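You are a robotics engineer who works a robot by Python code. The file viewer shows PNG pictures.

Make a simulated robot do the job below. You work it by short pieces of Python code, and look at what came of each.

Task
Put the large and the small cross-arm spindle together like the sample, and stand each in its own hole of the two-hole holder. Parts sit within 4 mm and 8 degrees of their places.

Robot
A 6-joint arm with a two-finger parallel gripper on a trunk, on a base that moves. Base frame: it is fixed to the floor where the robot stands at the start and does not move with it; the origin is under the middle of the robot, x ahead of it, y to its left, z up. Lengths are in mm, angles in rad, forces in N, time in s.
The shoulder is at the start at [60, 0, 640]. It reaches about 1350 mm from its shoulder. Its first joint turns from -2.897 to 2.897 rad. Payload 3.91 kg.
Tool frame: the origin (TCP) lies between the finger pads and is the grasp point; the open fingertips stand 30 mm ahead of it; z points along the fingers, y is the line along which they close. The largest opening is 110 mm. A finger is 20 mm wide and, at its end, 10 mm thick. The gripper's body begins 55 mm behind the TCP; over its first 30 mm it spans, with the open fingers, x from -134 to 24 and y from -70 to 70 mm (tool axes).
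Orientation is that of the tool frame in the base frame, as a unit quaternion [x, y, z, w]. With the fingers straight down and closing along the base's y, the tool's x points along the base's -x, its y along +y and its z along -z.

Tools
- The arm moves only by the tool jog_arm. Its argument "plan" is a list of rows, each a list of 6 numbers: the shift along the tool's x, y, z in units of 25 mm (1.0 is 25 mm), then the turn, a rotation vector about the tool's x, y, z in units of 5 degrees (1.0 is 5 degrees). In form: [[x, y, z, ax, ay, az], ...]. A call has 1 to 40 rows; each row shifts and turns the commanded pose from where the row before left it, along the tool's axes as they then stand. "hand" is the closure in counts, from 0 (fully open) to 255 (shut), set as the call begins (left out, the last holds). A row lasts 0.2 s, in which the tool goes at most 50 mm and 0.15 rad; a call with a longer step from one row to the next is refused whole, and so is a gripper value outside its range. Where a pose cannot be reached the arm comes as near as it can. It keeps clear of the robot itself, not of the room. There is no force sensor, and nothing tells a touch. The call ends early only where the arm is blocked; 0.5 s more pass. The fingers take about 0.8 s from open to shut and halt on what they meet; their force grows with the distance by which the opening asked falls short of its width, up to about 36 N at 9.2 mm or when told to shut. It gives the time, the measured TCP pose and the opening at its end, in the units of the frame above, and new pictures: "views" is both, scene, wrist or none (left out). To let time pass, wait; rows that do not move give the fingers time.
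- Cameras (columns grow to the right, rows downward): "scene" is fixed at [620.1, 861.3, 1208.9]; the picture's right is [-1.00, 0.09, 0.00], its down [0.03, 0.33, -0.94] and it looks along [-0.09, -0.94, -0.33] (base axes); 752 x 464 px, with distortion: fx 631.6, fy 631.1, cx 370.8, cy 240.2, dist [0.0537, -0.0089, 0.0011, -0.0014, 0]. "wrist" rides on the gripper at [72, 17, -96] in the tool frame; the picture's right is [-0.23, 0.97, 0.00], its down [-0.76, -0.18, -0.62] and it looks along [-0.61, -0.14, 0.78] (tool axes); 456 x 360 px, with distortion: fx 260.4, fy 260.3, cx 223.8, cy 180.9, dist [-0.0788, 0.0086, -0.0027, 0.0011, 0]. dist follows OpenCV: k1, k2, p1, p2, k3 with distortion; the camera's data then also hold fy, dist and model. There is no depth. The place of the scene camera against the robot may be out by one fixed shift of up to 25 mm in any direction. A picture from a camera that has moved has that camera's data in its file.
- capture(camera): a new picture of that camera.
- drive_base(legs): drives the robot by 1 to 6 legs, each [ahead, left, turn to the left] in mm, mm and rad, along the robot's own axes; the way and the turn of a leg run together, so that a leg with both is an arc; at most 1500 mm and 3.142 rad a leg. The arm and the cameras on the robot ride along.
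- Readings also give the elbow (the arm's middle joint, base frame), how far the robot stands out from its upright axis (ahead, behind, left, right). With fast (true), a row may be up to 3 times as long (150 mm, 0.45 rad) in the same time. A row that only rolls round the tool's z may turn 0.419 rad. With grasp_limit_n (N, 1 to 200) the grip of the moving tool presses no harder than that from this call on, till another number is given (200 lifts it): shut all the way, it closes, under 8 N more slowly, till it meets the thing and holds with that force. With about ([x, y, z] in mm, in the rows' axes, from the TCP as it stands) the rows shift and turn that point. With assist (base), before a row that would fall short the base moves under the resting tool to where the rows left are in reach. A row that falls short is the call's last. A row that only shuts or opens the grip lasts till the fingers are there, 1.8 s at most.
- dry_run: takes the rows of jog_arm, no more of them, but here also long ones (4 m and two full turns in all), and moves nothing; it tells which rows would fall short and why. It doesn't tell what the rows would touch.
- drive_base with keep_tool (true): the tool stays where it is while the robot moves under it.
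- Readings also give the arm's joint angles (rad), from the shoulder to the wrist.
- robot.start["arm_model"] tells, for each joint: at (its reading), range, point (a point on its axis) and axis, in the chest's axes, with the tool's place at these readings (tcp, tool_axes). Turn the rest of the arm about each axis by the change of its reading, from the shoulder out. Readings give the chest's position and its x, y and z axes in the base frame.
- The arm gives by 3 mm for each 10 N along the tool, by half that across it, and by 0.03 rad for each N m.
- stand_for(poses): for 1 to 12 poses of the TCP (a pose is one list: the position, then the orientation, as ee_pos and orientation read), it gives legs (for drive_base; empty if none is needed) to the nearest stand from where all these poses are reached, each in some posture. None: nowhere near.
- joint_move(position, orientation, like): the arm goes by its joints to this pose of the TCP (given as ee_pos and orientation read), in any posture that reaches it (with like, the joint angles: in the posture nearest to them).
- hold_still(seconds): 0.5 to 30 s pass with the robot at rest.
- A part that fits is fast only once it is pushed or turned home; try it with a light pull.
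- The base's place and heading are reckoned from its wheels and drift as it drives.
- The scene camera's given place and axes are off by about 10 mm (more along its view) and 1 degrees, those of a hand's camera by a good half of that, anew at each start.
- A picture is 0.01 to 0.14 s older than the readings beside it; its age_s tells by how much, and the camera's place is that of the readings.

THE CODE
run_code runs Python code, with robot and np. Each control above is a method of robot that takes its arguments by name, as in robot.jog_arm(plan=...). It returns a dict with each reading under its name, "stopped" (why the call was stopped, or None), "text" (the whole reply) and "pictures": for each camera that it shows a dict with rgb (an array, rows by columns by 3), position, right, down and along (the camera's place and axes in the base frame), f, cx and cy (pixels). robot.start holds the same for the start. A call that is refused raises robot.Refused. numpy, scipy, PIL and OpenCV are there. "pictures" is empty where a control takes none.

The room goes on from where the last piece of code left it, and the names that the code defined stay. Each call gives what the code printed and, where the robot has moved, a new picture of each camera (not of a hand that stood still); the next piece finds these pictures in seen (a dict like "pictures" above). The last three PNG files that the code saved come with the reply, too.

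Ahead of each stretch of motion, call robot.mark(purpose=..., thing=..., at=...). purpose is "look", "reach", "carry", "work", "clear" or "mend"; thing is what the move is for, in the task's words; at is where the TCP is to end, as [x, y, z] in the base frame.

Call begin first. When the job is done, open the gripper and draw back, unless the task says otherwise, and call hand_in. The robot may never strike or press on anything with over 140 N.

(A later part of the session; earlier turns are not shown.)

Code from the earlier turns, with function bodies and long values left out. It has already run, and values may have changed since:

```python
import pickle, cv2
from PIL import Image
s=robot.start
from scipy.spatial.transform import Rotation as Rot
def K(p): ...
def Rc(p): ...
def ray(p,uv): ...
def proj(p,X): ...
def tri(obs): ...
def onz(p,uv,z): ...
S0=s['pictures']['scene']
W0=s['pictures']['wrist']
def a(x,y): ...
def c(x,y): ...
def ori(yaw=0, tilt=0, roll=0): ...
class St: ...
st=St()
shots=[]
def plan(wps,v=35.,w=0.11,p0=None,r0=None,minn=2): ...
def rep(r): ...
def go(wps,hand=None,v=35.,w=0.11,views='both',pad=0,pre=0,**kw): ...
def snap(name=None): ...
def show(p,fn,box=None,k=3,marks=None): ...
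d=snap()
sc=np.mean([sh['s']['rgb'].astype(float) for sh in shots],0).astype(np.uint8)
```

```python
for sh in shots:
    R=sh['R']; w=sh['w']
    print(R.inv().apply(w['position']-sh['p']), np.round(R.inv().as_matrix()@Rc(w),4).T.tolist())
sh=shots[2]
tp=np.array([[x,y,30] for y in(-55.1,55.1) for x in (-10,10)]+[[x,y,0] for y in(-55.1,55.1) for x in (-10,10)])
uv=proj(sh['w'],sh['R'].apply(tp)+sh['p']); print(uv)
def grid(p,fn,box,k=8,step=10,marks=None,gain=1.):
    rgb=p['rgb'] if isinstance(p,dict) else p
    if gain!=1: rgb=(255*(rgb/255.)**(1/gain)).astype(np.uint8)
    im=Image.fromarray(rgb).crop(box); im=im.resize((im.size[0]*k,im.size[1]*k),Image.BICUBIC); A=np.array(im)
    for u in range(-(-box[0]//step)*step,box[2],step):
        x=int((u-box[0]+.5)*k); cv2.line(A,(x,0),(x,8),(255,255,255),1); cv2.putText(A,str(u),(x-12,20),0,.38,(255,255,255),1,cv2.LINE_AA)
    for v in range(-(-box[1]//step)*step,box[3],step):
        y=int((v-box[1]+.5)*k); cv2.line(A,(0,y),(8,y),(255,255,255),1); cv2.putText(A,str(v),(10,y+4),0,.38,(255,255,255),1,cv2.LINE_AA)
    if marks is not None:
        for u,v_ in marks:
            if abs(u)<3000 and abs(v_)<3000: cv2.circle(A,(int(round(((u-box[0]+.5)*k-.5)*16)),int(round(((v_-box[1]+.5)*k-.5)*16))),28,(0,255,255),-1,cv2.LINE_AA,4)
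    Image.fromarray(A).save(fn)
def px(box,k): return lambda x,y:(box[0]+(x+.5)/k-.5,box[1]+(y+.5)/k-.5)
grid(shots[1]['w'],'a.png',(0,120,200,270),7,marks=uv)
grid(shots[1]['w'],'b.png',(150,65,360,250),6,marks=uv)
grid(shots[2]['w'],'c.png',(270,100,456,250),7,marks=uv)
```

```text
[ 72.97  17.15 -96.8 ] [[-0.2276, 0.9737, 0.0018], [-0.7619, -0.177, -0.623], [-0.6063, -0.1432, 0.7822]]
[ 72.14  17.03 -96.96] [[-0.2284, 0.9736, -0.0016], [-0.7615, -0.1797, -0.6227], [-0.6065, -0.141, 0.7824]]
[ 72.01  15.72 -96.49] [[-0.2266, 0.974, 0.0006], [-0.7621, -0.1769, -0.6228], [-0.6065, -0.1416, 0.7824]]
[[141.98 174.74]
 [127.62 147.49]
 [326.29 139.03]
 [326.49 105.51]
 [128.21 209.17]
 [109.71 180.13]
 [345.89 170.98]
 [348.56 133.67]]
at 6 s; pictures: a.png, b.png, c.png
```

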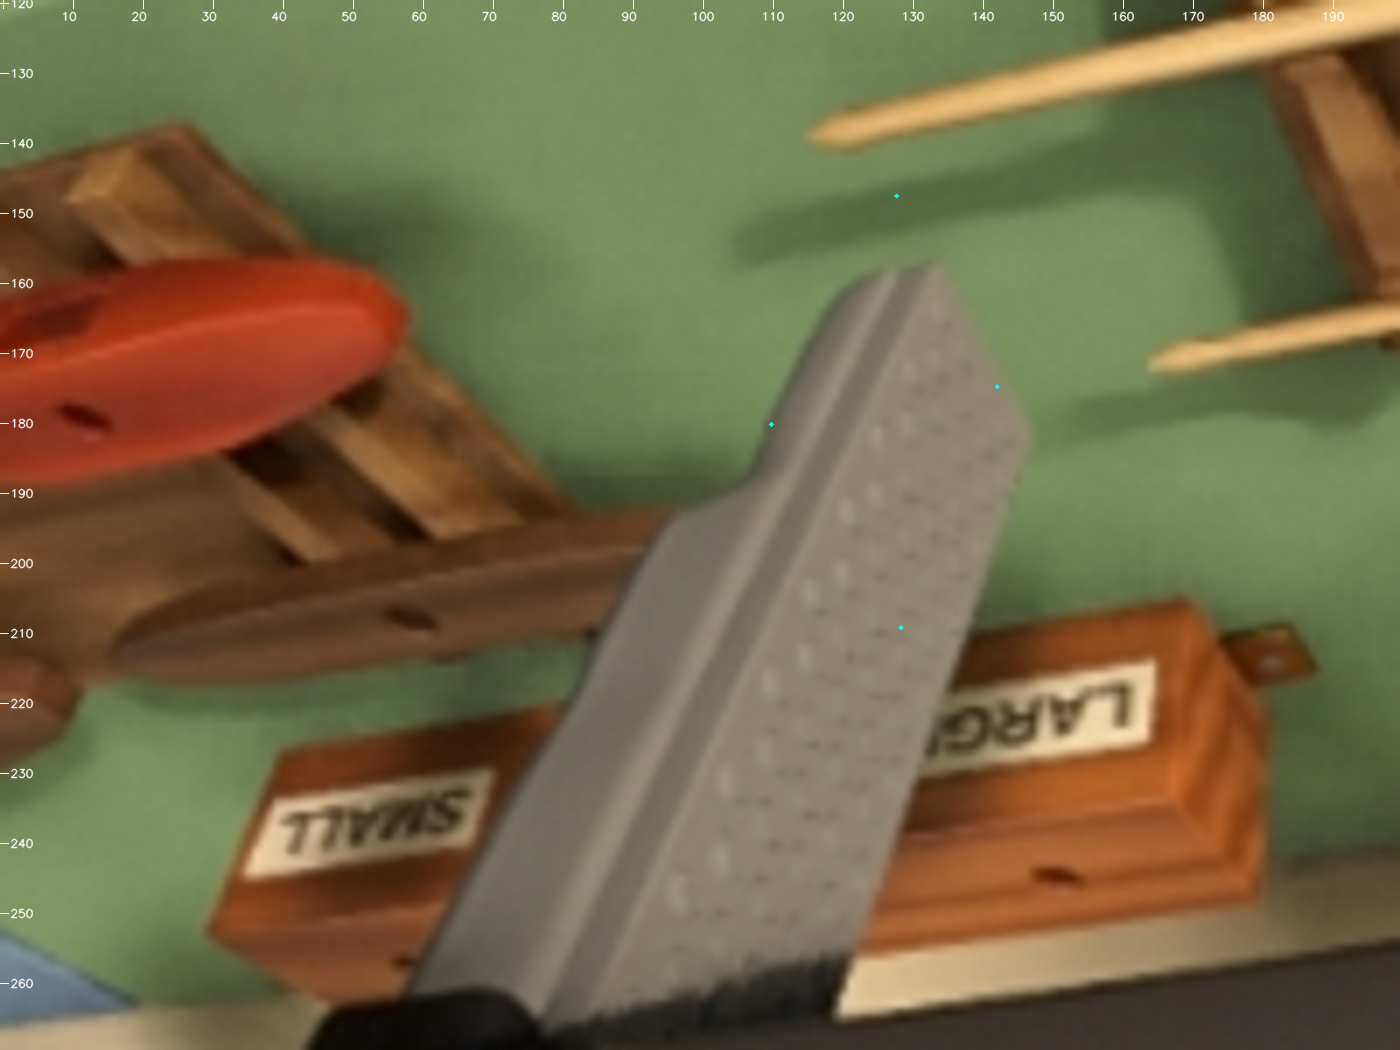

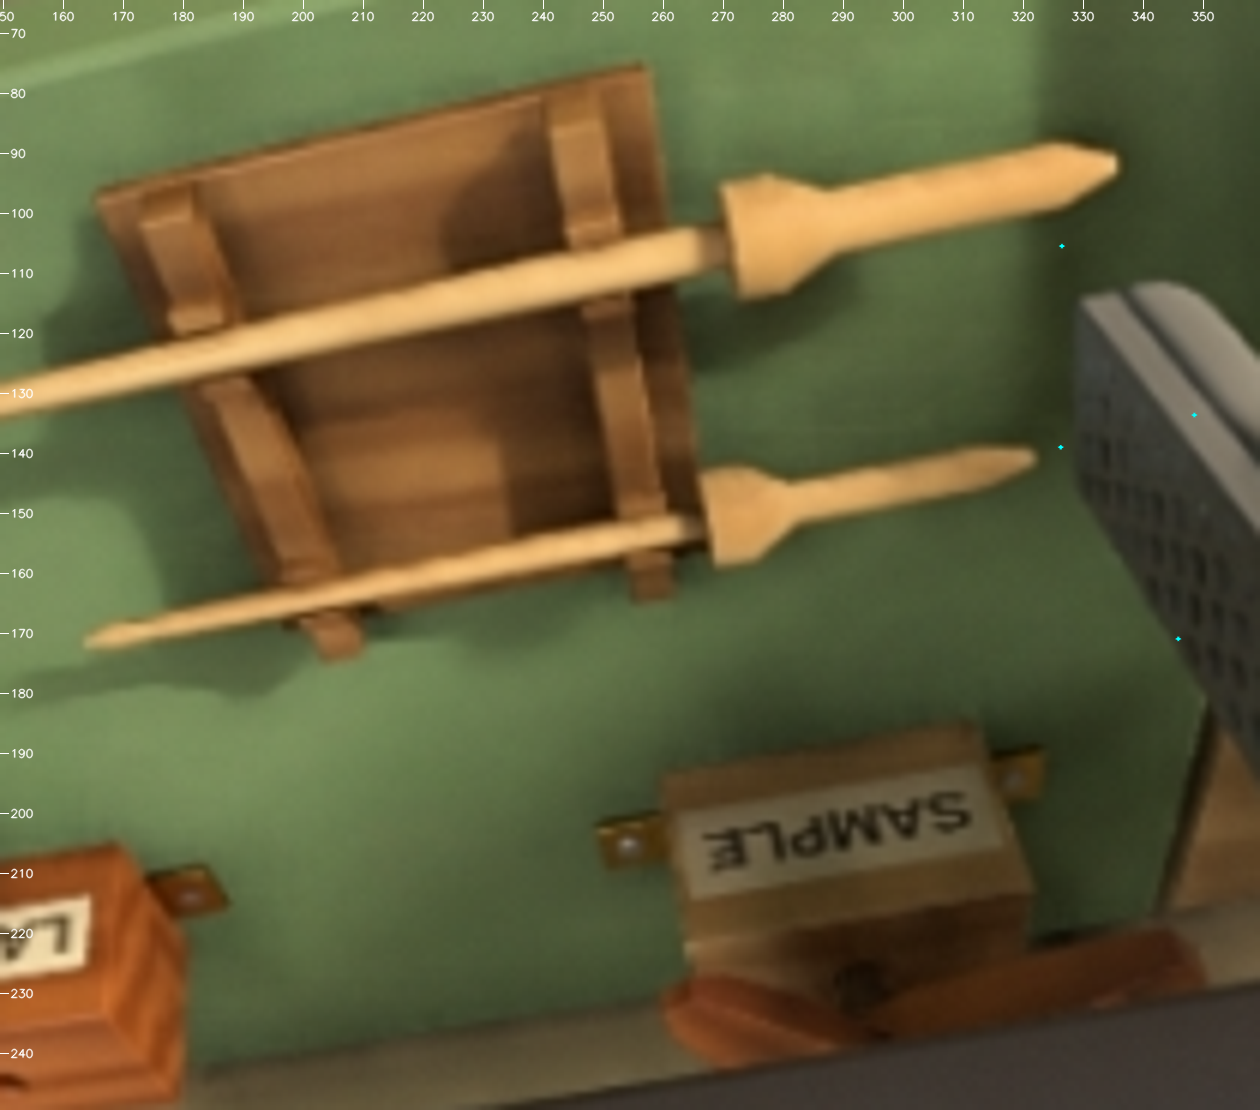

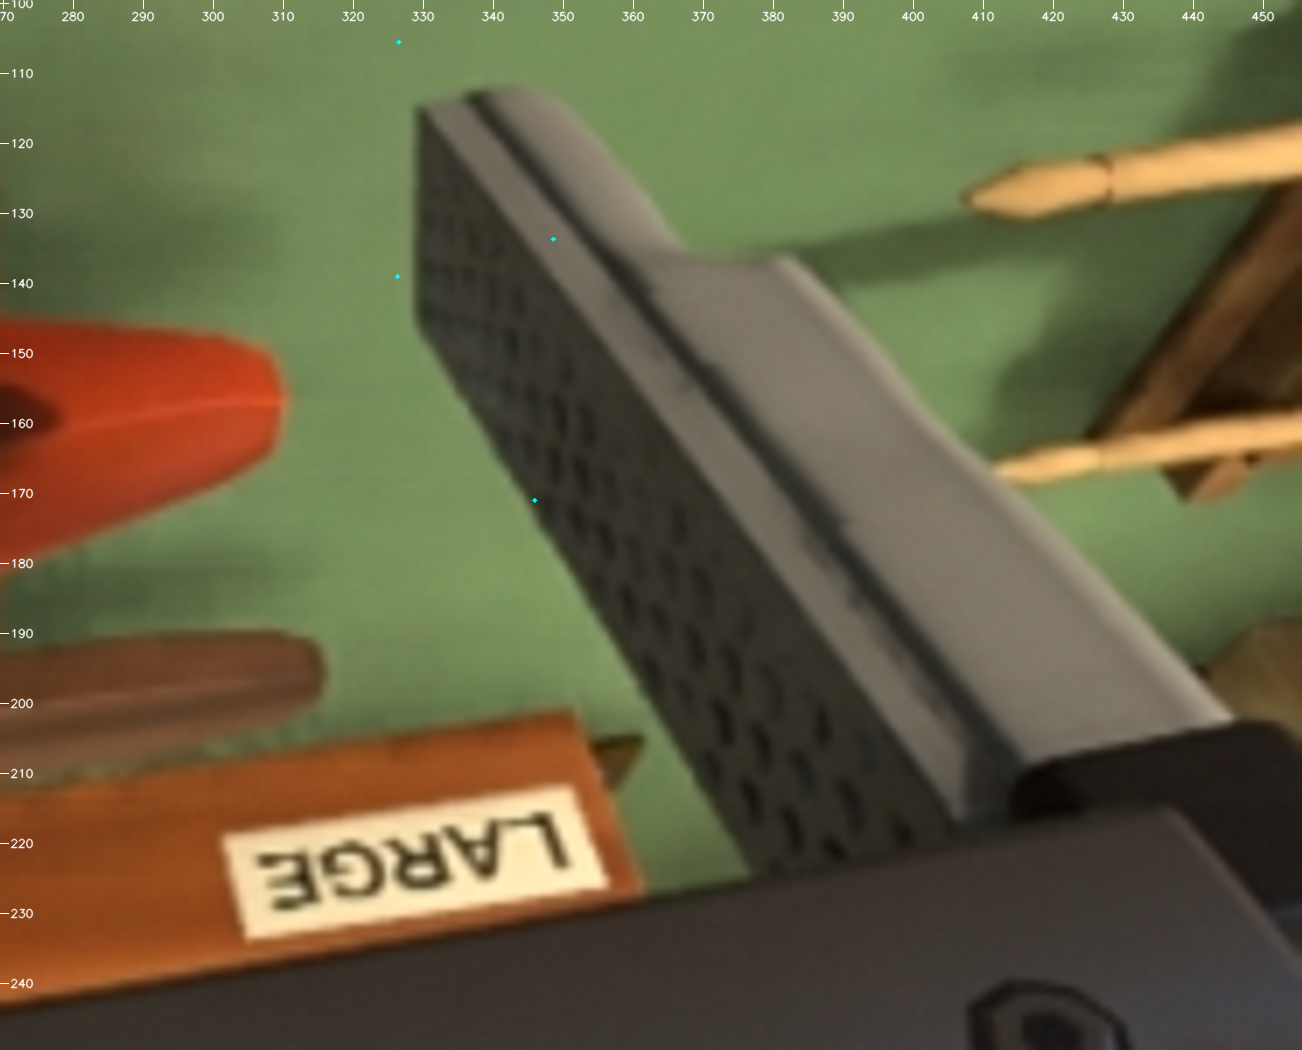

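```python
grid(shots[2]['w'],'a.png',(160,200,260,262),12)
grid(shots[0]['w'],'b.png',(0,150,250,275),6)
for i in range(6): 
    pass
scs=[robot.capture(camera='scene')['pictures']['scene']['rgb'].astype(float) for i in range(6)]
sc=np.mean(scs,0).round().astype(np.uint8)
grid(sc,'c.png',(150,255,355,464),6)
```

```text
at 6 s; pictures: a.png, b.png, c.png
```

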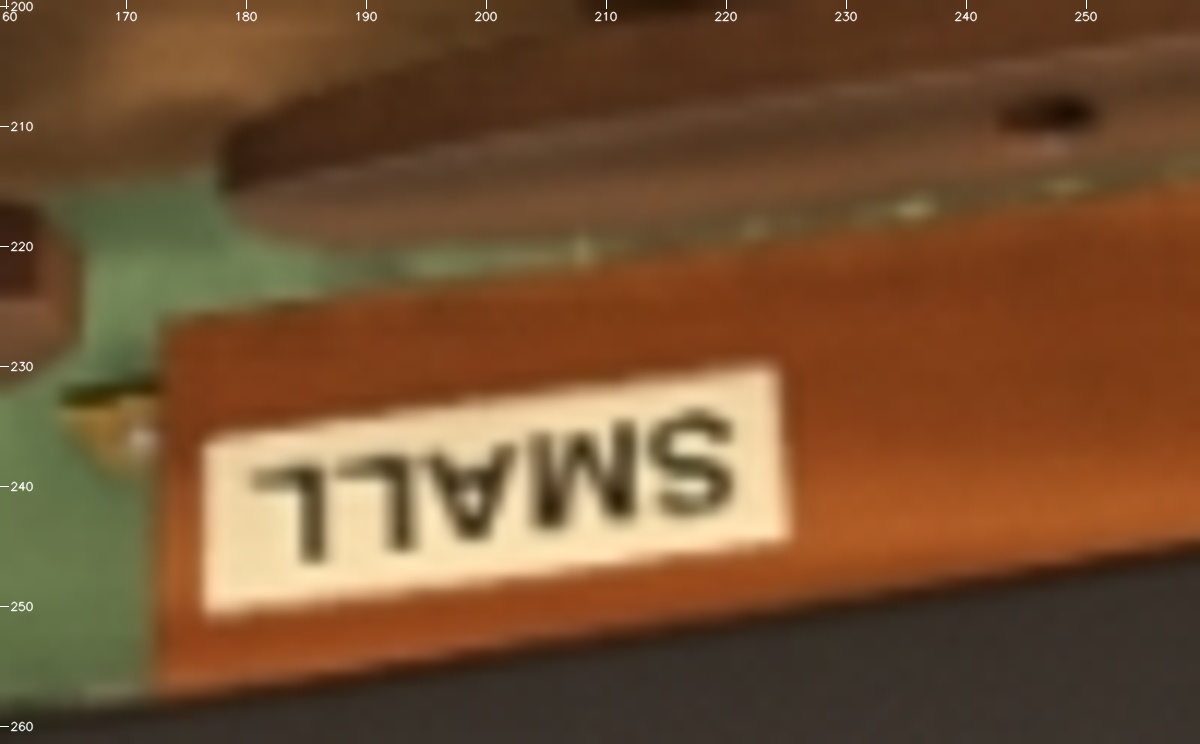

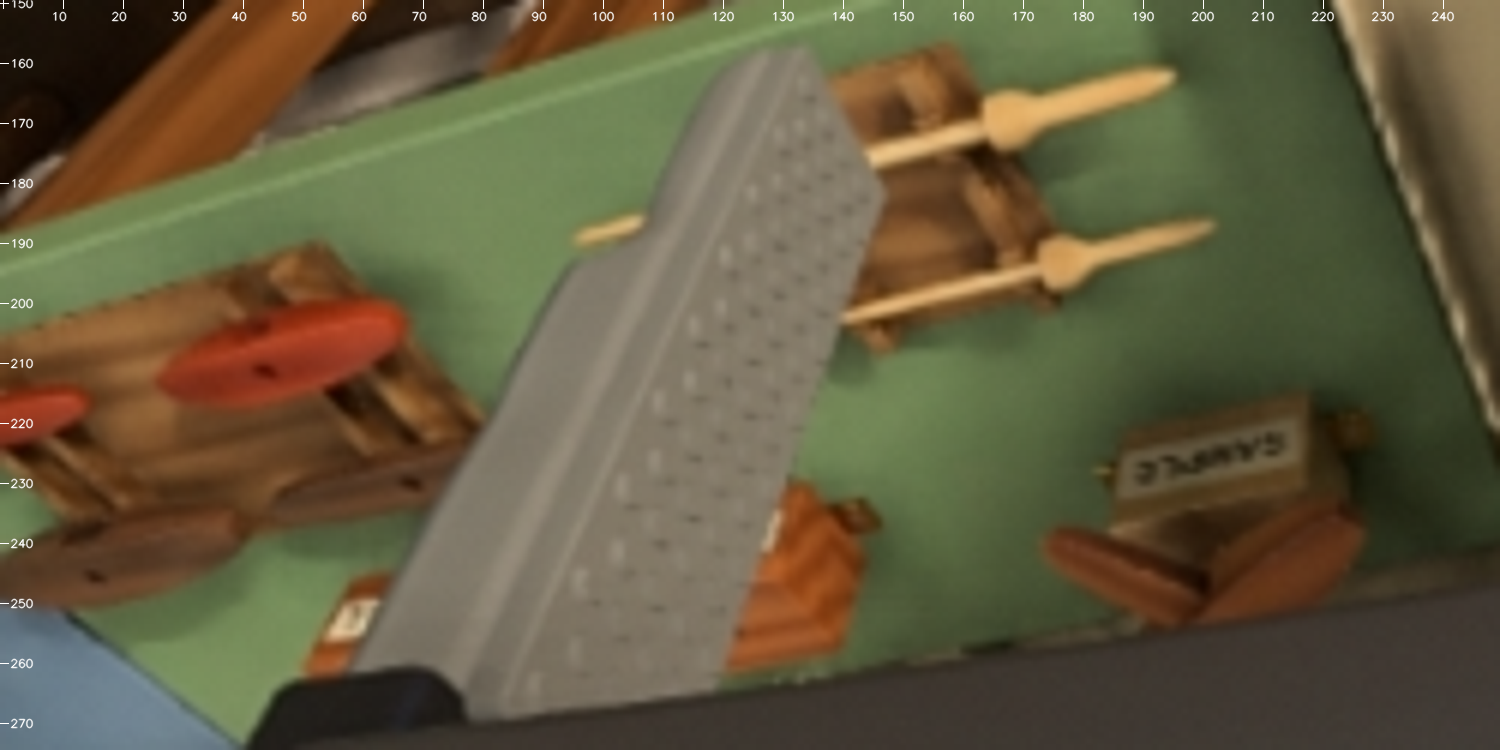

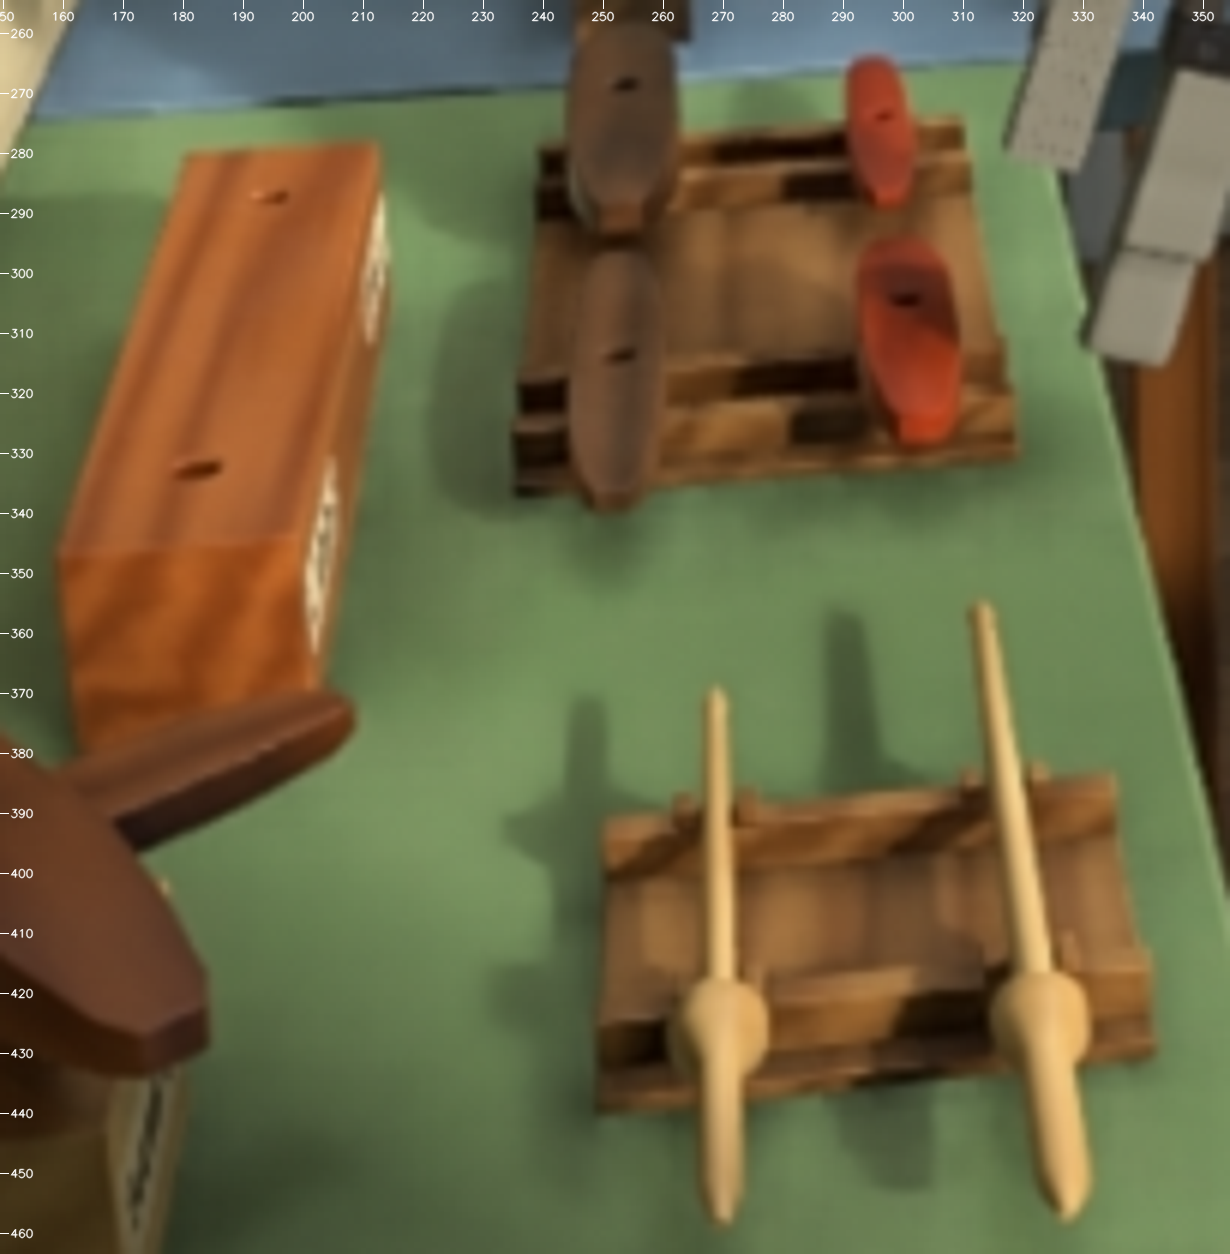

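```python
from scipy.optimize import least_squares
obs={}  # name -> {view:(u,v)}  view: shot index or 'S'
def add(view,f,**kw):
    for k,q in kw.items(): obs.setdefault(k,{})[view]=f(*q)
add(1,px((0,120),7),rack_pm=(184,122),rthick_h=(85,419),bthin_h=(411,619),Ltop=(808,136),Stop=(1148,365),
    sm1=(275,800),sm2=(496,768),sm3=(473,846),sm4=(242,880),lg2=(1156,659),lg3=(1150,742),hold_b_p=(1187,598),hold_b_m=(281,750),hold_t_m=(208,931),hold_t_p=(1175,803),hold_t_pp=(1259,900),holeL=(1057,878),screwL=(1272,662))
add(1,px((150,65),6),Lfoot=(1118,162),Sfoot=(1036,457),crad_pm=(646,64),crad_mm=(97,189),sa1=(672,812),sa2=(985,765),sa3=(1003,846),sa4=(692,899))
add(2,px((160,105),8),rack_pm=(865,95),rthick_h=(646,588),bthin_h=(700,837))
add(2,px((270,100),7),Ltop=(963,200),lg2=(572,785),lg3=(609,886),hold_b_p=(573,708),lg1=(222,834),lg4=(246,941))
add(2,px((160,200),12),sm1=(204,442),sm2=(777,364),sm3=(791,539),sm4=(205,613),hold_b_m=(160,320))
add(2,px((0,140),8),rthin_h=(478,437),rack_mm=(155,178))
add(0,px((0,150),6),rack_pm=(316,241),rthick_h=(265,371),bthin_h=(411,483),bthick_h=(96,576),Ltop=(573,238),Lfoot=(1175,75),Sfoot=(1216,225),crad_pm=(950,42),screwL=(858,515),hold_b_p=(801,479),hold_t_pp=(842,646),sa2=(1298,411),sa3=(1299,462),sa4=(1118,501))
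add('S',px((150,255),6),rack_pm=(1020,457),rthick_h=(905,299),bthin_h=(619,355),bthick_h=(624,84),rthin_h=(881,116),Lfoot=(1068,1219),Sfoot=(723,1222),Ltop=(981,601),Stop=(716,688),crad_pm=(1155,1053),holeL=(197,468),holeS=(270,196),hold_t_m=(378,143),hold_t_p=(298,537),hold_t_pp=(58,553))
f7=px((0,120),7);f7b=px((270,100),7)
tips=[((10,-55.1,30),f7(936,261)),((-10,-55.1,30),f7(1033,436)),((10,55.1,30),f7b(417,106)),((-10,55.1,30),f7b(416,322))]
Wn_p=np.array([72.2,16.7,-96.5]); 
Wn_R=Rot.from_matrix(np.array([shots[i]['R'].inv().as_matrix()@Rc(shots[i]['w']) for i in range(3)])).mean()
cal=dict(w=np.zeros(6),s=np.zeros(6),d={})
def toolpose(i,d=None):
    # tool pose of shot i: mean of the TCP reading and of the camera reading
    sh=shots[i]; w=sh['w']
    R2=Rot.from_matrix(Rc(w))*Wn_R.inv(); R=Rot.concatenate([sh['R'],R2]).mean()
    p=.5*sh['p']+.5*(w['position']-R.apply(Wn_p))
    if d is None: d=cal['d'].get(i,np.zeros(6))
    return p+d[:3],Rot.from_rotvec(d[3:]/1000)*R
def mkcam(base,p,M):
    c=dict(base); c.update(position=p,right=M[:,0],down=M[:,1],along=M[:,2]); return c
def wcam_at(p,R,w=None,base=None):
    w=cal['w'] if w is None else w
    return mkcam(W0 if base is None else base,p+R.apply(Wn_p+w[:3]),(R*Rot.from_rotvec(w[3:]/1000)*Wn_R).as_matrix())
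def wcam(i,w=None,d=None):
    p,R=toolpose(i,d); return wcam_at(p,R,w,shots[i]['w'])
def scam(x=None,i=None):
    x=cal['s'] if x is None else x
    return mkcam(S0 if i is None else shots[i]['s'],S0['position']+x[:3],Rot.from_rotvec(x[3:]/1000).as_matrix()@Rc(S0))
stool=[] # (shot, tool point, scene pixel)
def BA(verbose=True,tipw=1.0):
    names=[k for k,v in obs.items() if len(v)>=2]
    views=sorted({v for k in names for v in obs[k] if v!='S'}|{i for i,_,_ in stool})
    X0=[tri([((scam() if v=='S' else wcam(v)),uv) for v,uv in obs[k].items()])[0] for k in names]
    x0=np.concatenate([cal['w'],cal['s'],np.zeros(6*len(views)),np.ravel(X0)])
    byv={v:[(j,obs[k][v]) for j,k in enumerate(names) if v in obs[k]] for v in views+['S']}
    def res(x,det=False):
        w,sx=x[:6],x[6:12];D=x[12:12+6*len(views)].reshape(-1,6);X=x[12+6*len(views):].reshape(-1,3)
        out=[w[:3]/5,w[3:]/10,sx[:3]/20,sx[3:]/18,(D[:,:3]/.4).ravel(),(D[:,3:]/1.5).ravel()];dd=[]
        S=scam(sx)
        for v,l in byv.items():
            if not l: continue
            c=S if v=='S' else wcam(v,w,D[views.index(v)])
            e=proj(c,X[[j for j,_ in l]])-np.array([u for _,u in l]); out.append(e.ravel()/.4)
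            dd+=[(names[j],v,ee) for (j,_),ee in zip(l,e)]
        c=wcam_at(np.zeros(3),Rot.identity(),w)
        e=proj(c,[t for t,_ in tips])-np.array([u for _,u in tips]); out.append(e.ravel()/.6*tipw); dd+=[('tip',j,ee) for j,ee in enumerate(e)]
        for i,t,u in stool:
            p,R=toolpose(i,D[views.index(i)]); e=proj(S,p+R.apply(t))[0]-u; out.append(e/.5); dd.append(('stool',i,e))
        return dd if det else np.concatenate(out)
    sol=least_squares(res,x0,loss='soft_l1',f_scale=1.5)
    x=sol.x; cal['w'],cal['s']=x[:6],x[6:12]
    for j,v in enumerate(views): cal['d'][v]=x[12+6*j:18+6*j]
    X=x[12+6*len(views):].reshape(-1,3)
    cov=np.linalg.inv(sol.jac.T@sol.jac); sd=np.sqrt(np.diag(cov))
    P={k:X[j] for j,k in enumerate(names)}
    if verbose:
        print('w',cal['w'],'sd',sd[:6]);print('s',cal['s'],'sd',sd[6:12])
        for v in views: print(v,cal['d'][v])
        dd=res(x,True); print('rms',np.sqrt(np.mean([e@e for _,_,e in dd])))
        for k,v,e in dd:
            if np.linalg.norm(e)>.8 or k=='tip': print('  res',k,v,e)
        for j,k in enumerate(names): print(k,X[j],sd[12+6*len(views)+3*j:][:3])
    return P
P=BA()
```

```text
w [ 5.76 -3.05  1.1  -8.57 -5.83  4.31] sd [0.63 0.45 0.58 2.5  4.68 2.37]
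s [-20.23  -1.51  12.13  -6.23   0.39   8.73] sd [3.75 3.73 4.98 4.09 6.9  3.71]
0 [-0.06  0.08  0.08 -0.13 -0.86 -0.43]
1 [ 0.14 -0.23 -0.13 -0.38  0.98  0.29]
2 [-0.07  0.13  0.04  0.52 -0.13  0.23]
rms 0.26771360649651055
  res tip 0 [-0.03 -0.58]
  res tip 1 [0.15 0.55]
  res tip 2 [ 0.03 -0.56]
  res tip 3 [-0.17  0.7 ]
rack_pm [602.57  28.71 798.73] [0.9  0.53 0.85]
rthick_h [629.69   4.67 830.29] [0.96 0.53 0.81]
bthin_h [698.69  10.27 821.2 ] [1.11 0.64 0.91]
Ltop [611.97 128.86 815.27] [0.74 0.6  0.68]
Stop [665.96 160.05 815.62] [1.04 0.78 1.02]
sm1 [767.06 -75.62 812.79] [1.98 1.04 1.32]
sm2 [761.57 -16.44 813.5 ] [1.68 0.82 1.22]
sm3 [762.62 -16.59 831.34] [1.65 0.81 1.16]
sm4 [766.24 -75.13 831.7 ] [1.92 1.02 1.23]
lg2 [750.71 133.34 813.45] [1.28 0.77 1.23]
lg3 [751.34 133.52 831.62] [1.23 0.75 1.19]
hold_b_p [750.62 138.29 799.57] [1.21 0.79 1.24]
hold_b_m [768.11 -80.84 798.47] [2.02 1.08 1.39]
hold_t_m [767.6  -80.05 842.57] [1.7  1.85 1.42]
hold_t_p [751.3  139.63 844.55] [1.45 1.   1.35]
hold_t_pp [798.4  142.13 843.54] [1.69 1.08 1.48]
holeL [777.73 106.58 844.14] [1.56 1.12 1.35]
screwL [775.16 149.5  800.65] [3.78 1.71 2.91]
Lfoot [597.1  334.72 815.55] [1.03 0.64 1.04]
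Sfoot [653.29 330.57 815.85] [1.19 0.7  1.17]
crad_pm [580.15 269.41 799.71] [0.97 0.6  1.  ]
sa2 [743.09 333.28 814.62] [2.01 0.88 1.88]
sa3 [747.96 332.75 832.64] [1.94 0.86 1.78]
sa4 [752.2  266.97 833.08] [2.25 0.83 1.86]
rthin_h [ 639.86 -144.84  819.64] [1.56 1.41 1.32]
bthick_h [ 709.99 -139.26  833.52] [1.68 2.99 1.9 ]
at 6 s; pictures: none, as the robot has not moved
```

```python
def online(c,uv,A,B):
    o,d=ray(c,uv);e=(B-A)/np.linalg.norm(B-A)
    t=np.linalg.lstsq(np.c_[d,-e],A-o,rcond=None)[0]; q=o+t[0]*d-(A+t[1]*e); return round(t[1],1),round(float(np.linalg.norm(q)),1)
c1=wcam(1);c2=wcam(2);SC=scam();f=px((150,65),6)
print('large')
for q in [(722,187),(740,298),(770,175),(780,292),(830,190),(838,253),(1058,143),(1062,210),(700,228),(702,268),(400,290),(400,327),(5,383),(5,418)]: print(q,online(c1,f(*q),P['Lfoot'],P['Ltop']))
f_=px((270,100),7)
for q in [(1025,163),(1030,218),(1100,157),(1105,202),(1290,125),(1290,178)]: print(q,online(c2,f_(*q),P['Lfoot'],P['Ltop']))
print('small')
for q in [(702,477),(714,566),(790,482),(795,524),(980,447),(982,482),(670,518),(672,543),(350,578),(352,602),(115,625),(118,647)]: print(q,online(c1,f(*q),P['Sfoot'],P['Stop']))
print('holeS',onz(SC,obs['holeS']['S'],843.3),onz(c1,px((0,120),7)(412,964),843.3))
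o,d=ray(SC,a(375,635))
for z in (870,880,890,900): print('sample hole',onz(SC,a(375,635),z))
print('sample blockhole',onz(c1,f(860,985),844))
o,d=ray(SC,a(312,147))
for y in (295,305): print(o+d*(y-o[1])/d[1])
grid(sc,'a.png',(55,255,225,464),6,gain=1.4)
def ortho(c,cen,ex,ey,w,h,k=8,gain=1.,ticks=True):
    us,vs=np.meshgrid((np.arange(w*k)+.5)/k-w/2,(np.arange(h*k)+.5)/k-h/2)
    X=np.array(cen,float)+us[...,None]*np.array(ex,float)-vs[...,None]*np.array(ey,float)
    Xc=(X.reshape(-1,3)-c['position'])@Rc(c); x=Xc[:,0]/Xc[:,2];y=Xc[:,1]/Xc[:,2];r2=x*x+y*y;k1,k2,p1,p2,k3=c['dist']
    g=1+k1*r2+k2*r2*r2
    u=c['f']*(x*g+2*p1*x*y+p2*(r2+2*x*x))+c['cx'];v=c['fy']*(y*g+p1*(r2+2*y*y)+2*p2*x*y)+c['cy']
    u[Xc[:,2]<=0]=-9
    A=cv2.remap(c['rgb'],u.reshape(us.shape).astype(np.float32),v.reshape(us.shape).astype(np.float32),cv2.INTER_CUBIC)
    if gain!=1: A=(255*(A/255.)**(1/gain)).astype(np.uint8)
    if ticks:
        for t in range(-(w//20)*10,w//2+1,10):
            x=int((t+w/2)*k); cv2.line(A,(x,0),(x,8),(255,255,255),1); cv2.putText(A,str(t),(x-8,20),0,.38,(255,255,255),1,cv2.LINE_AA)
        for t in range(-(h//20)*10,h//2+1,10):
            y=int((h/2-t)*k); cv2.line(A,(0,y),(8,y),(255,255,255),1); cv2.putText(A,str(t),(10,y+4),0,.38,(255,255,255),1,cv2.LINE_AA)
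    return A
A=[ortho(c,(630,5,830.3),(0,-1,0),(1,0,0),120,50,10) for c in (c2,c1,scam(i=0))]
Image.fromarray(np.vstack(A)).save('b.png')
A=[ortho(c2,(640,-145,819.6),(0,-1,0),(1,0,0),140,40,10),ortho(c2,(699,10,821.2),(0,-1,0),(1,0,0),140,40,10),ortho(c1,(699,10,821.2),(0,-1,0),(1,0,0),140,40,10)]
Image.fromarray(np.vstack(A)).save('c.png')
```

```text
large
(722, 187) (np.float64(56.2), 7.8)
(740, 298) (np.float64(56.2), 8.3)
(770, 175) (np.float64(49.1), 8.1)
(780, 292) (np.float64(50.3), 8.6)
(830, 190) (np.float64(41.0), 4.3)
(838, 253) (np.float64(41.2), 4.8)
(1058, 143) (np.float64(8.1), 4.3)
(1062, 210) (np.float64(8.7), 5.1)
(700, 228) (np.float64(60.2), 2.8)
(702, 268) (np.float64(60.9), 2.9)
(400, 290) (np.float64(105.3), 3.1)
(400, 327) (np.float64(106.4), 2.2)
(5, 383) (np.float64(168.7), 2.3)
(5, 418) (np.float64(170.2), 2.9)
(1025, 163) (np.float64(199.6), 2.7)
(1030, 218) (np.float64(199.6), 3.0)
(1100, 157) (np.float64(191.5), 2.2)
(1105, 202) (np.float64(191.5), 2.5)
(1290, 125) (np.float64(170.7), 2.5)
(1290, 178) (np.float64(171.2), 3.0)
small
(702, 477) (np.float64(56.0), 7.6)
(714, 566) (np.float64(56.7), 7.9)
(790, 482) (np.float64(41.4), 3.9)
(795, 524) (np.float64(41.8), 3.4)
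(980, 447) (np.float64(8.9), 3.6)
(982, 482) (np.float64(9.5), 2.3)
(670, 518) (np.float64(62.6), 1.8)
(672, 543) (np.float64(63.1), 2.6)
(350, 578) (np.float64(120.0), 2.2)
(352, 602) (np.float64(120.5), 2.1)
(115, 625) (np.float64(164.5), 2.1)
(118, 647) (np.float64(164.8), 2.0)
holeS [788.82 -44.6  843.3 ] [789.57 -45.82 843.3 ]
sample hole [780.58 279.14 870.  ]
sample hole [775.43 295.68 880.  ]
sample hole [770.28 312.23 890.  ]
sample hole [765.13 328.77 900.  ]
sample blockhole [779.48 302.23 844.  ]
[ 775.73  295.   1008.36]
[ 772.62  305.   1012.12]
at 6 s; pictures: a.png, b.png, c.png
```

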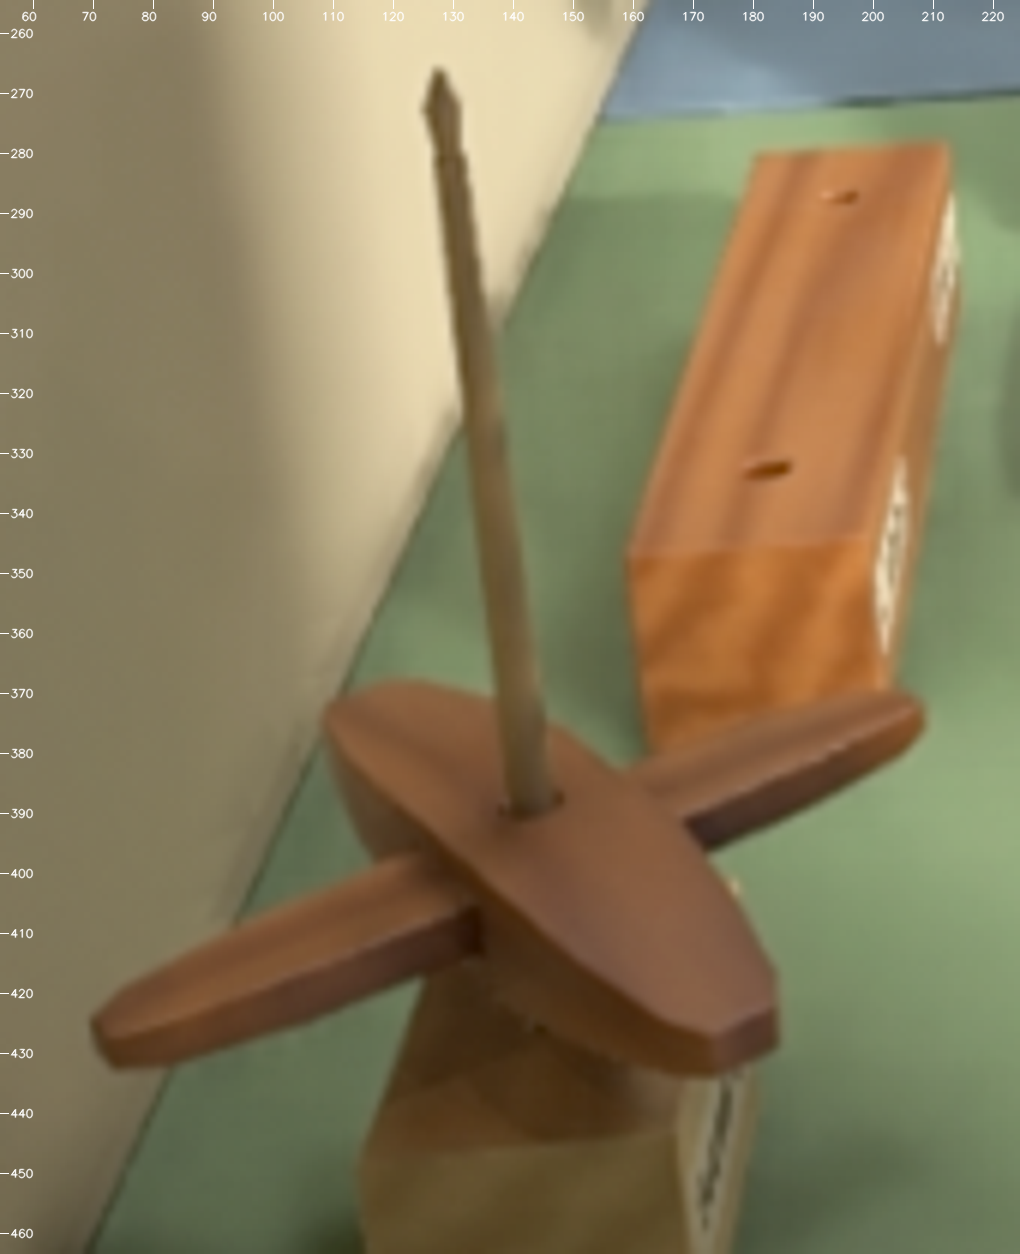

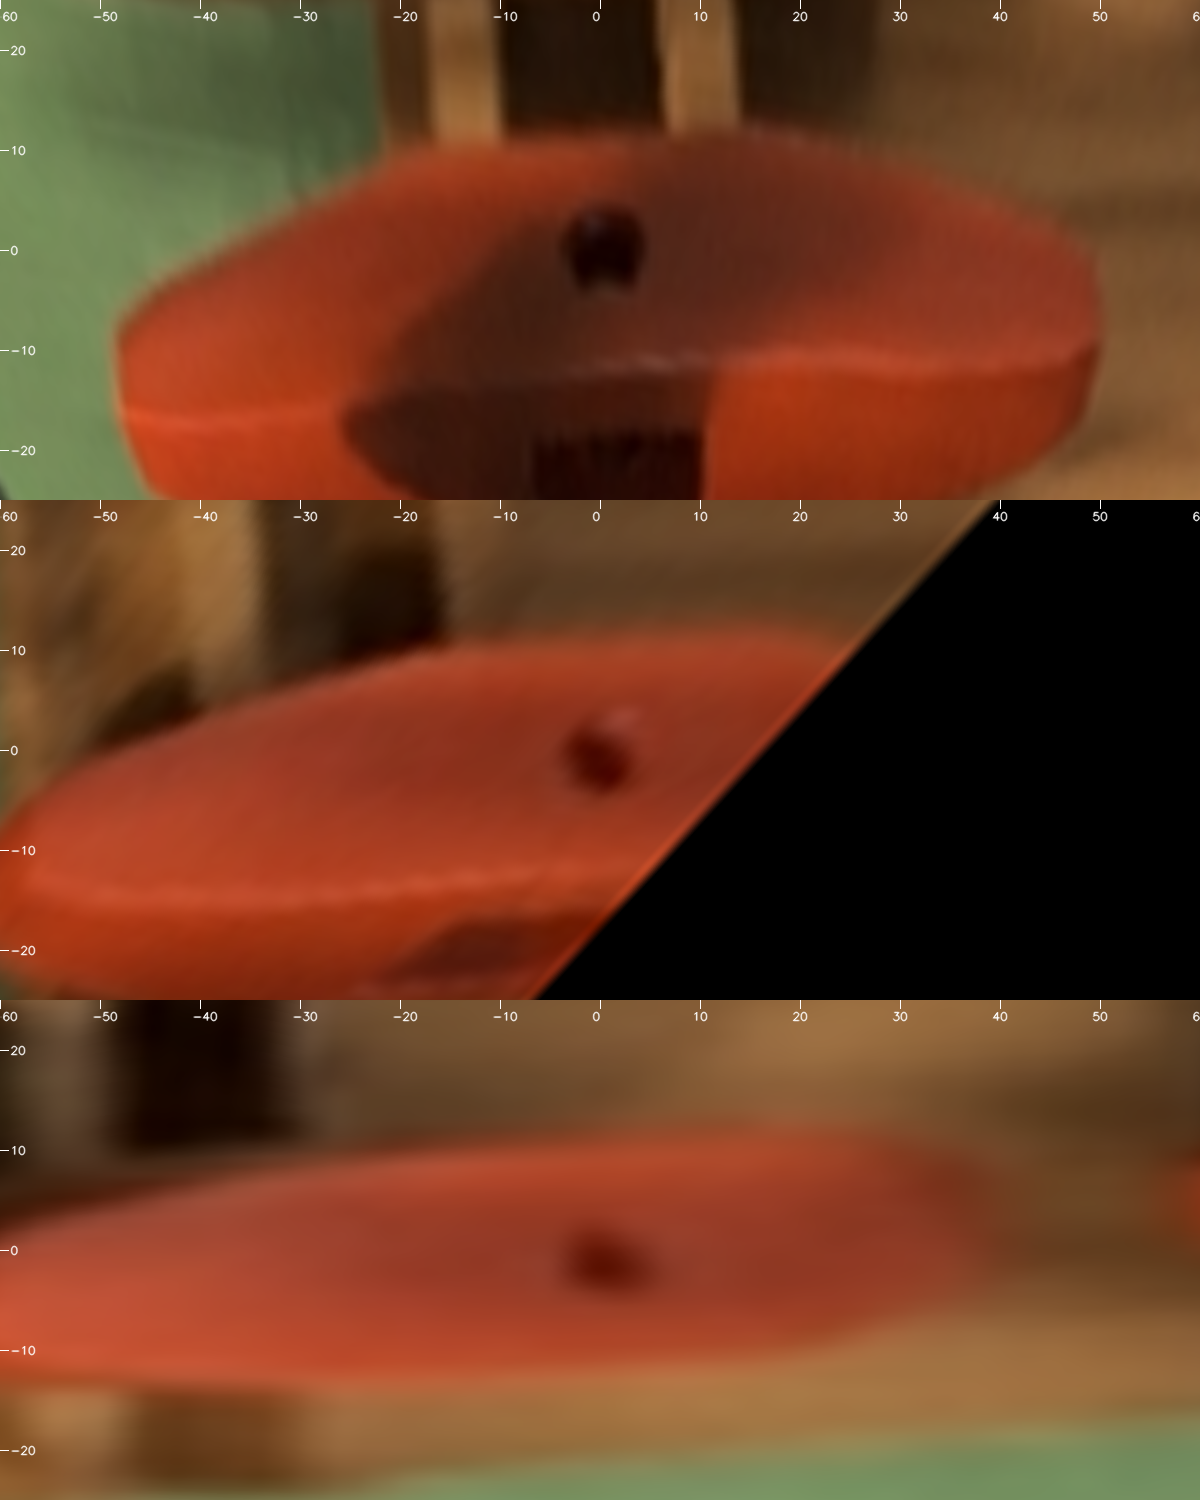

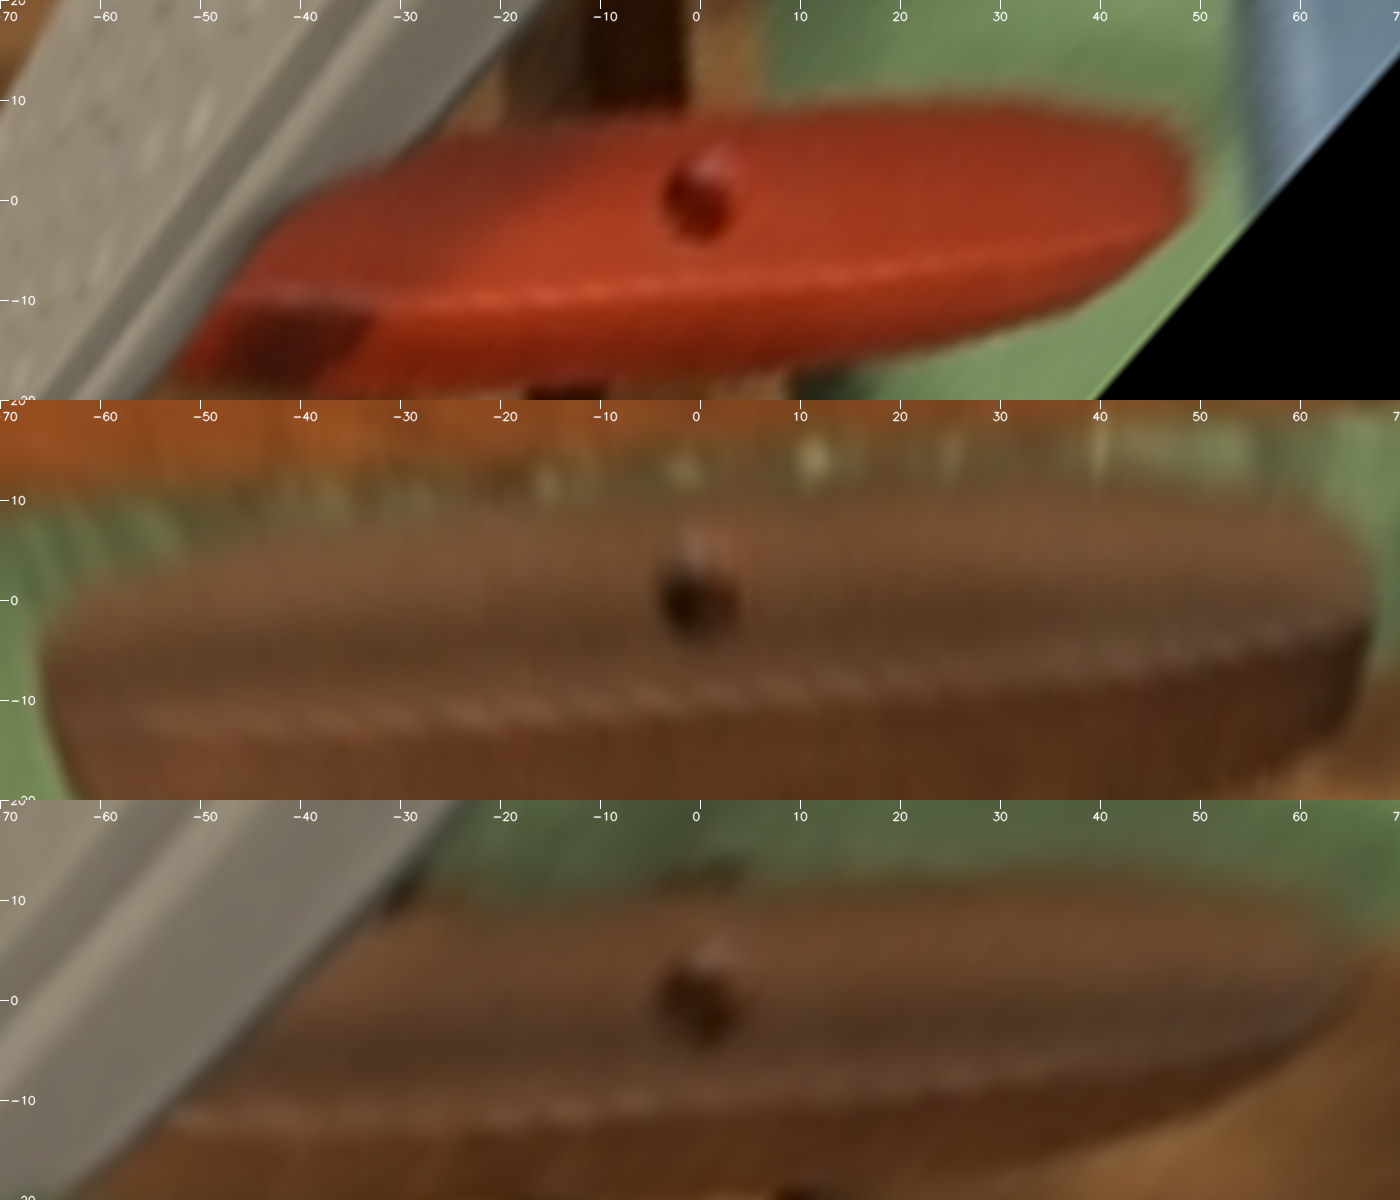

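```python
f=px((150,65),6);fs=px((150,255),6);f2=px((160,105),8)
print('rail1 top corner (+y,-x)',*tri([(c1,f(603,116)),(SC,fs(1149,975))]))
print('rail2 top corner (+y,-x)',*tri([(c1,f(192,218)),(SC,fs(1116,787))]))
for q in [(548,125),(603,116),(142,230),(192,218)]: print(onz(c1,f(*q),812))
print('board top',onz(c1,f(646,75),802),onz(c1,f(97,200),802))
print('rack rail corner',*tri([(c2,f2(710,231)),(c1,px((0,120),7)(68,199))]),*tri([(c2,f2(795,217)),(c1,px((0,120),7)(108,188))]))
A=[ortho(c,(630,225,812),(0,-1,0),(1,0,0),230,130,6) for c in (c1,)]
Image.fromarray(np.vstack(A)).save('a.png')
am=s['arm_model'];ji=[0,1,3,4,5,6]
ch=np.array(s['chest position']);CA=np.array(s['chest axes']).T
def fk(q):
    M=np.eye(3);t=np.zeros(3)
    for j,qq in zip(ji,q):
        ax=np.array(am['axis'][j]);ax/=np.linalg.norm(ax);pt=np.array(am['point'][j])
        Rj=Rot.from_rotvec(ax*(qq-am['at'][j])).as_matrix()
        t=t+M@(pt-Rj@pt);M=M@Rj
    return ch+CA@(M@np.array(am['tcp'])+t),Rot.from_matrix(CA@M@np.array(am['tool_axes']).T)
def ik(p,R,q0):
    def e(q):
        pp,RR=fk(q);return np.r_[pp-p,(RR*R.inv()).as_rotvec()*200]
    so=least_squares(e,q0);return so.x
def curq(): return np.array(st.last['joint angles'])[ji]
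print(fk(curq())[0],st.last['ee_pos'])
def jpath(wps,q=None,p0=None,r0=None,pr=True):
    rows,poses=plan(wps,p0=p0,r0=r0);q=curq() if q is None else q;Q=[q]
    for p,R in poses: q=ik(p,R,q);Q.append(q)
    Q=np.array(Q)
    if pr: print(len(rows),'end',Q[-1],'min',Q.min(0),'max',Q.max(0),'step',np.abs(np.diff(Q,axis=0)).max(0))
    return Q[-1]
seq=[((605,215,835),ori(94,40)),((760,120,985),ori(145,-50)),((660,210,835),ori(94,40)),((775,-35,985),ori(145,-50)),((641,-185,838),ori(94,40)),((550,0,843),ori(4,40)),((750,-47,1010),ori(4,40)),((697,55,836),ori(-86,48)),((600,-147,842),ori(4,48)),((730,104,1045),ori(4,48)),((730,104,890),ori(4,48))]
q=curq();p0,r0=st.p,st.R
for wp in seq: q=jpath([wp],q,p0,r0);p0,r0=wp
```

```text
rail1 top corner (+y,-x) [580.78 261.8  810.88] [0.2, 0.2]
rail2 top corner (+y,-x) [584.81 202.24 813.51] [0.2, 0.2]
[580.   254.08 812.  ]
[579.93 261.76 812.  ]
[586.1  194.42 812.  ]
[585.51 202.01 812.  ]
board top [580.45 269.15 802.  ] [586.03 186.74 802.  ]
rack rail corner [604.25  13.24 810.76] [0.4, 0.4] [603.78  20.65 810.64] [0.4, 0.4]
[573.39  -1.43 870.78] [575.7, -2.0, 869.9]
16 end [-0.15  0.03  2.07  0.79  1.12 -1.88] min [-0.15 -0.2   2.07  0.06  0.84 -1.88] max [ 0.02  0.03  2.17  0.79  1.12 -0.19] step [0.02 0.03 0.02 0.07 0.04 0.13]
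18 end [-0.35  0.04  1.82 -0.91  0.92 -1.74] min [-0.35  0.03  1.8  -0.91  0.92 -1.88] max [-0.15  0.04  2.07  0.79  1.12 -1.74] step [0.02 0.   0.04 0.11 0.02 0.02]
18 end [-0.13  0.12  1.97  0.78  1.15 -1.88] min [-0.35  0.04  1.78 -0.91  0.92 -1.88] max [-0.13  0.12  1.97  0.78  1.15 -1.74] step [0.02 0.01 0.03 0.11 0.02 0.01]
18 end [-0.09  0.01  1.86 -0.84  0.73 -1.95] min [-0.14  0.01  1.8  -0.84  0.73 -1.98] max [-0.09  0.12  1.97  0.78  1.15 -1.88] step [0.01 0.01 0.03 0.11 0.05 0.01]
18 end [ 0.49  0.2   1.85  0.58  1.51 -2.3 ] min [-0.09  0.01  1.81 -0.84  0.73 -2.32] max [ 0.49  0.2   1.86  0.58  1.51 -1.95] step [0.04 0.02 0.01 0.13 0.05 0.06]
17 end [ 0.03 -0.33  2.38  0.16  0.39 -0.23] min [ 0.03 -0.33  1.85  0.16  0.39 -2.3 ] max [ 0.49  0.2   2.38  0.84  1.51 -0.23] step [0.06 0.04 0.05 0.19 0.09 0.28]
10 end [ 0.1  -0.05  1.83  0.17  0.68 -0.27] min [ 0.03 -0.33  1.83  0.16  0.39 -0.27] max [ 0.1  -0.05  2.38  0.18  0.68 -0.23] step [0.01 0.03 0.07 0.01 0.04 0.01]
17 end [-0.32  0.2   1.9  -0.82  1.39  2.13] min [-0.32 -0.06  1.83 -0.9   0.61 -0.27] max [0.1  0.2  1.96 0.17 1.39 2.13] step [0.04 0.03 0.03 0.17 0.07 0.24]
17 end [ 0.39 -0.19  2.32  0.99  0.4  -1.27] min [-0.32 -0.2   1.9  -1.08  0.18 -1.27] max [0.39 0.2  2.33 0.99 1.39 2.13] step [0.07 0.04 0.05 0.71 0.12 0.81]
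12 end [-0.18 -0.11  1.86 -0.15  0.56  0.2 ] min [-0.18 -0.21  1.86 -0.15  0.37 -1.27] max [ 0.39 -0.11  2.32  0.99  0.56  0.2 ] step [0.06 0.02 0.05 0.15 0.04 0.19]
7 end [-0.18 -0.05  2.09 -0.3   0.28  0.36] min [-0.18 -0.11  1.86 -0.3   0.28  0.2 ] max [-0.18 -0.05  2.09 -0.15  0.56  0.36] step [0.   0.01 0.04 0.03 0.05 0.04]
at 6 s; pictures: a.png
```

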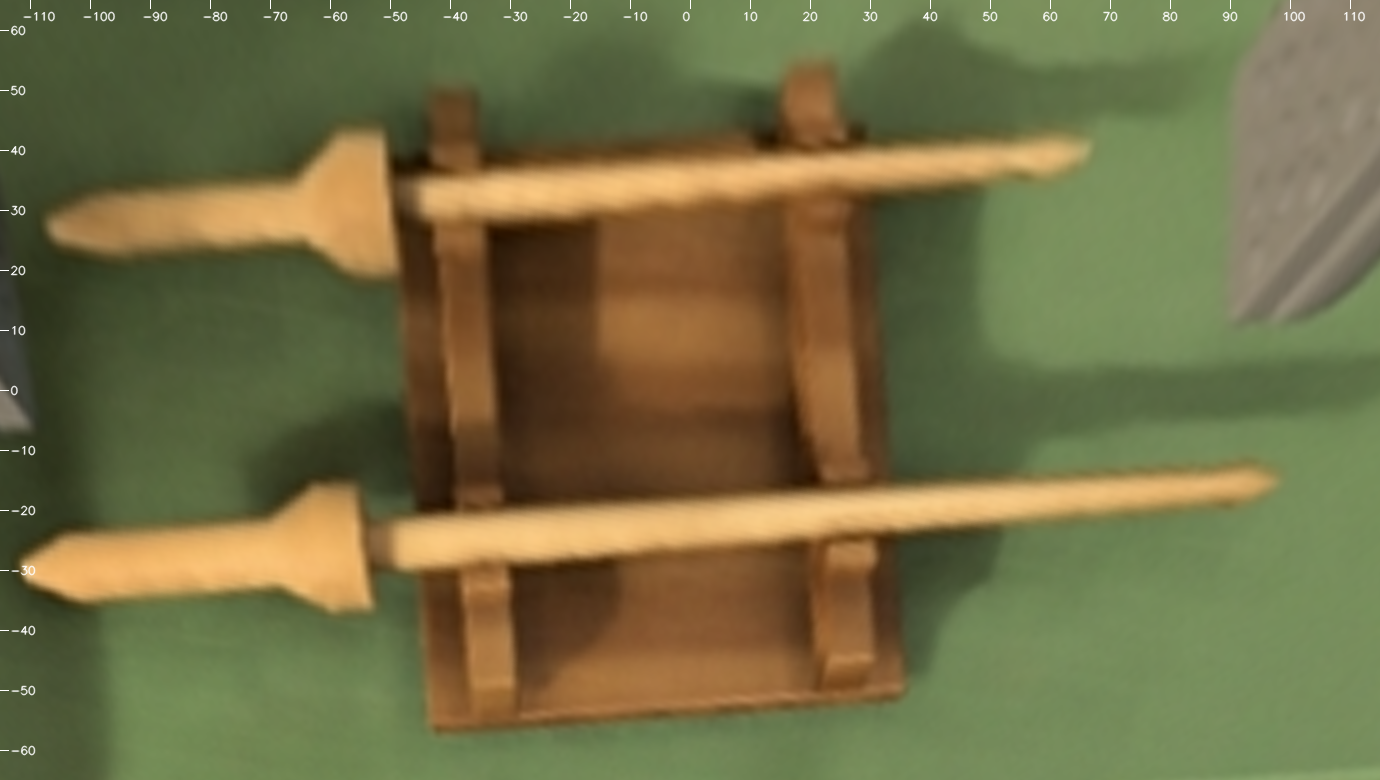

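```python
def sync(i=-1):
    i=len(shots)-1 if i<0 else i
    st.p,st.R=toolpose(i)
def cnt(w): return int(round(255*(1-w/110.)))
sync()
uL=(P['Ltop']-P['Lfoot']);uL/=np.linalg.norm(uL)
yawL=np.degrees(np.arctan2(-uL[1],-uL[0]));print(yawL)
RgL=ori(yawL,40);G=P['Lfoot']+103*uL
pre=G-RgL.apply([0,0,26+40]);print(G,pre)
robot.mark(purpose='reach',thing='large shaft',at=[float(x) for x in G-RgL.apply([0,0,26])])
r=go([((590,100,885),ori(55,31)),(pre,RgL)],hand=cnt(38))
d=snap(); n=len(shots)-1
grid(d['w'],'a.png',(0,0,456,280),3,step=20,marks=proj(wcam(n),[P[k] for k in P]))
```

```text
94.13306926375346
[604.52 231.98 815.41] [607.58 189.67 865.97]
t 9.9 ee [608.5 190.3 867.3] err [0.92 0.63 1.33] rot err deg [ 0.15 -0.   -0.08] width 38.2 stopped None j [-0.106, 0.003, 0.0, 2.039, 0.766, 1.19, -1.866]
shot 3
at 10 s; pictures: scene, wrist, a.png
```

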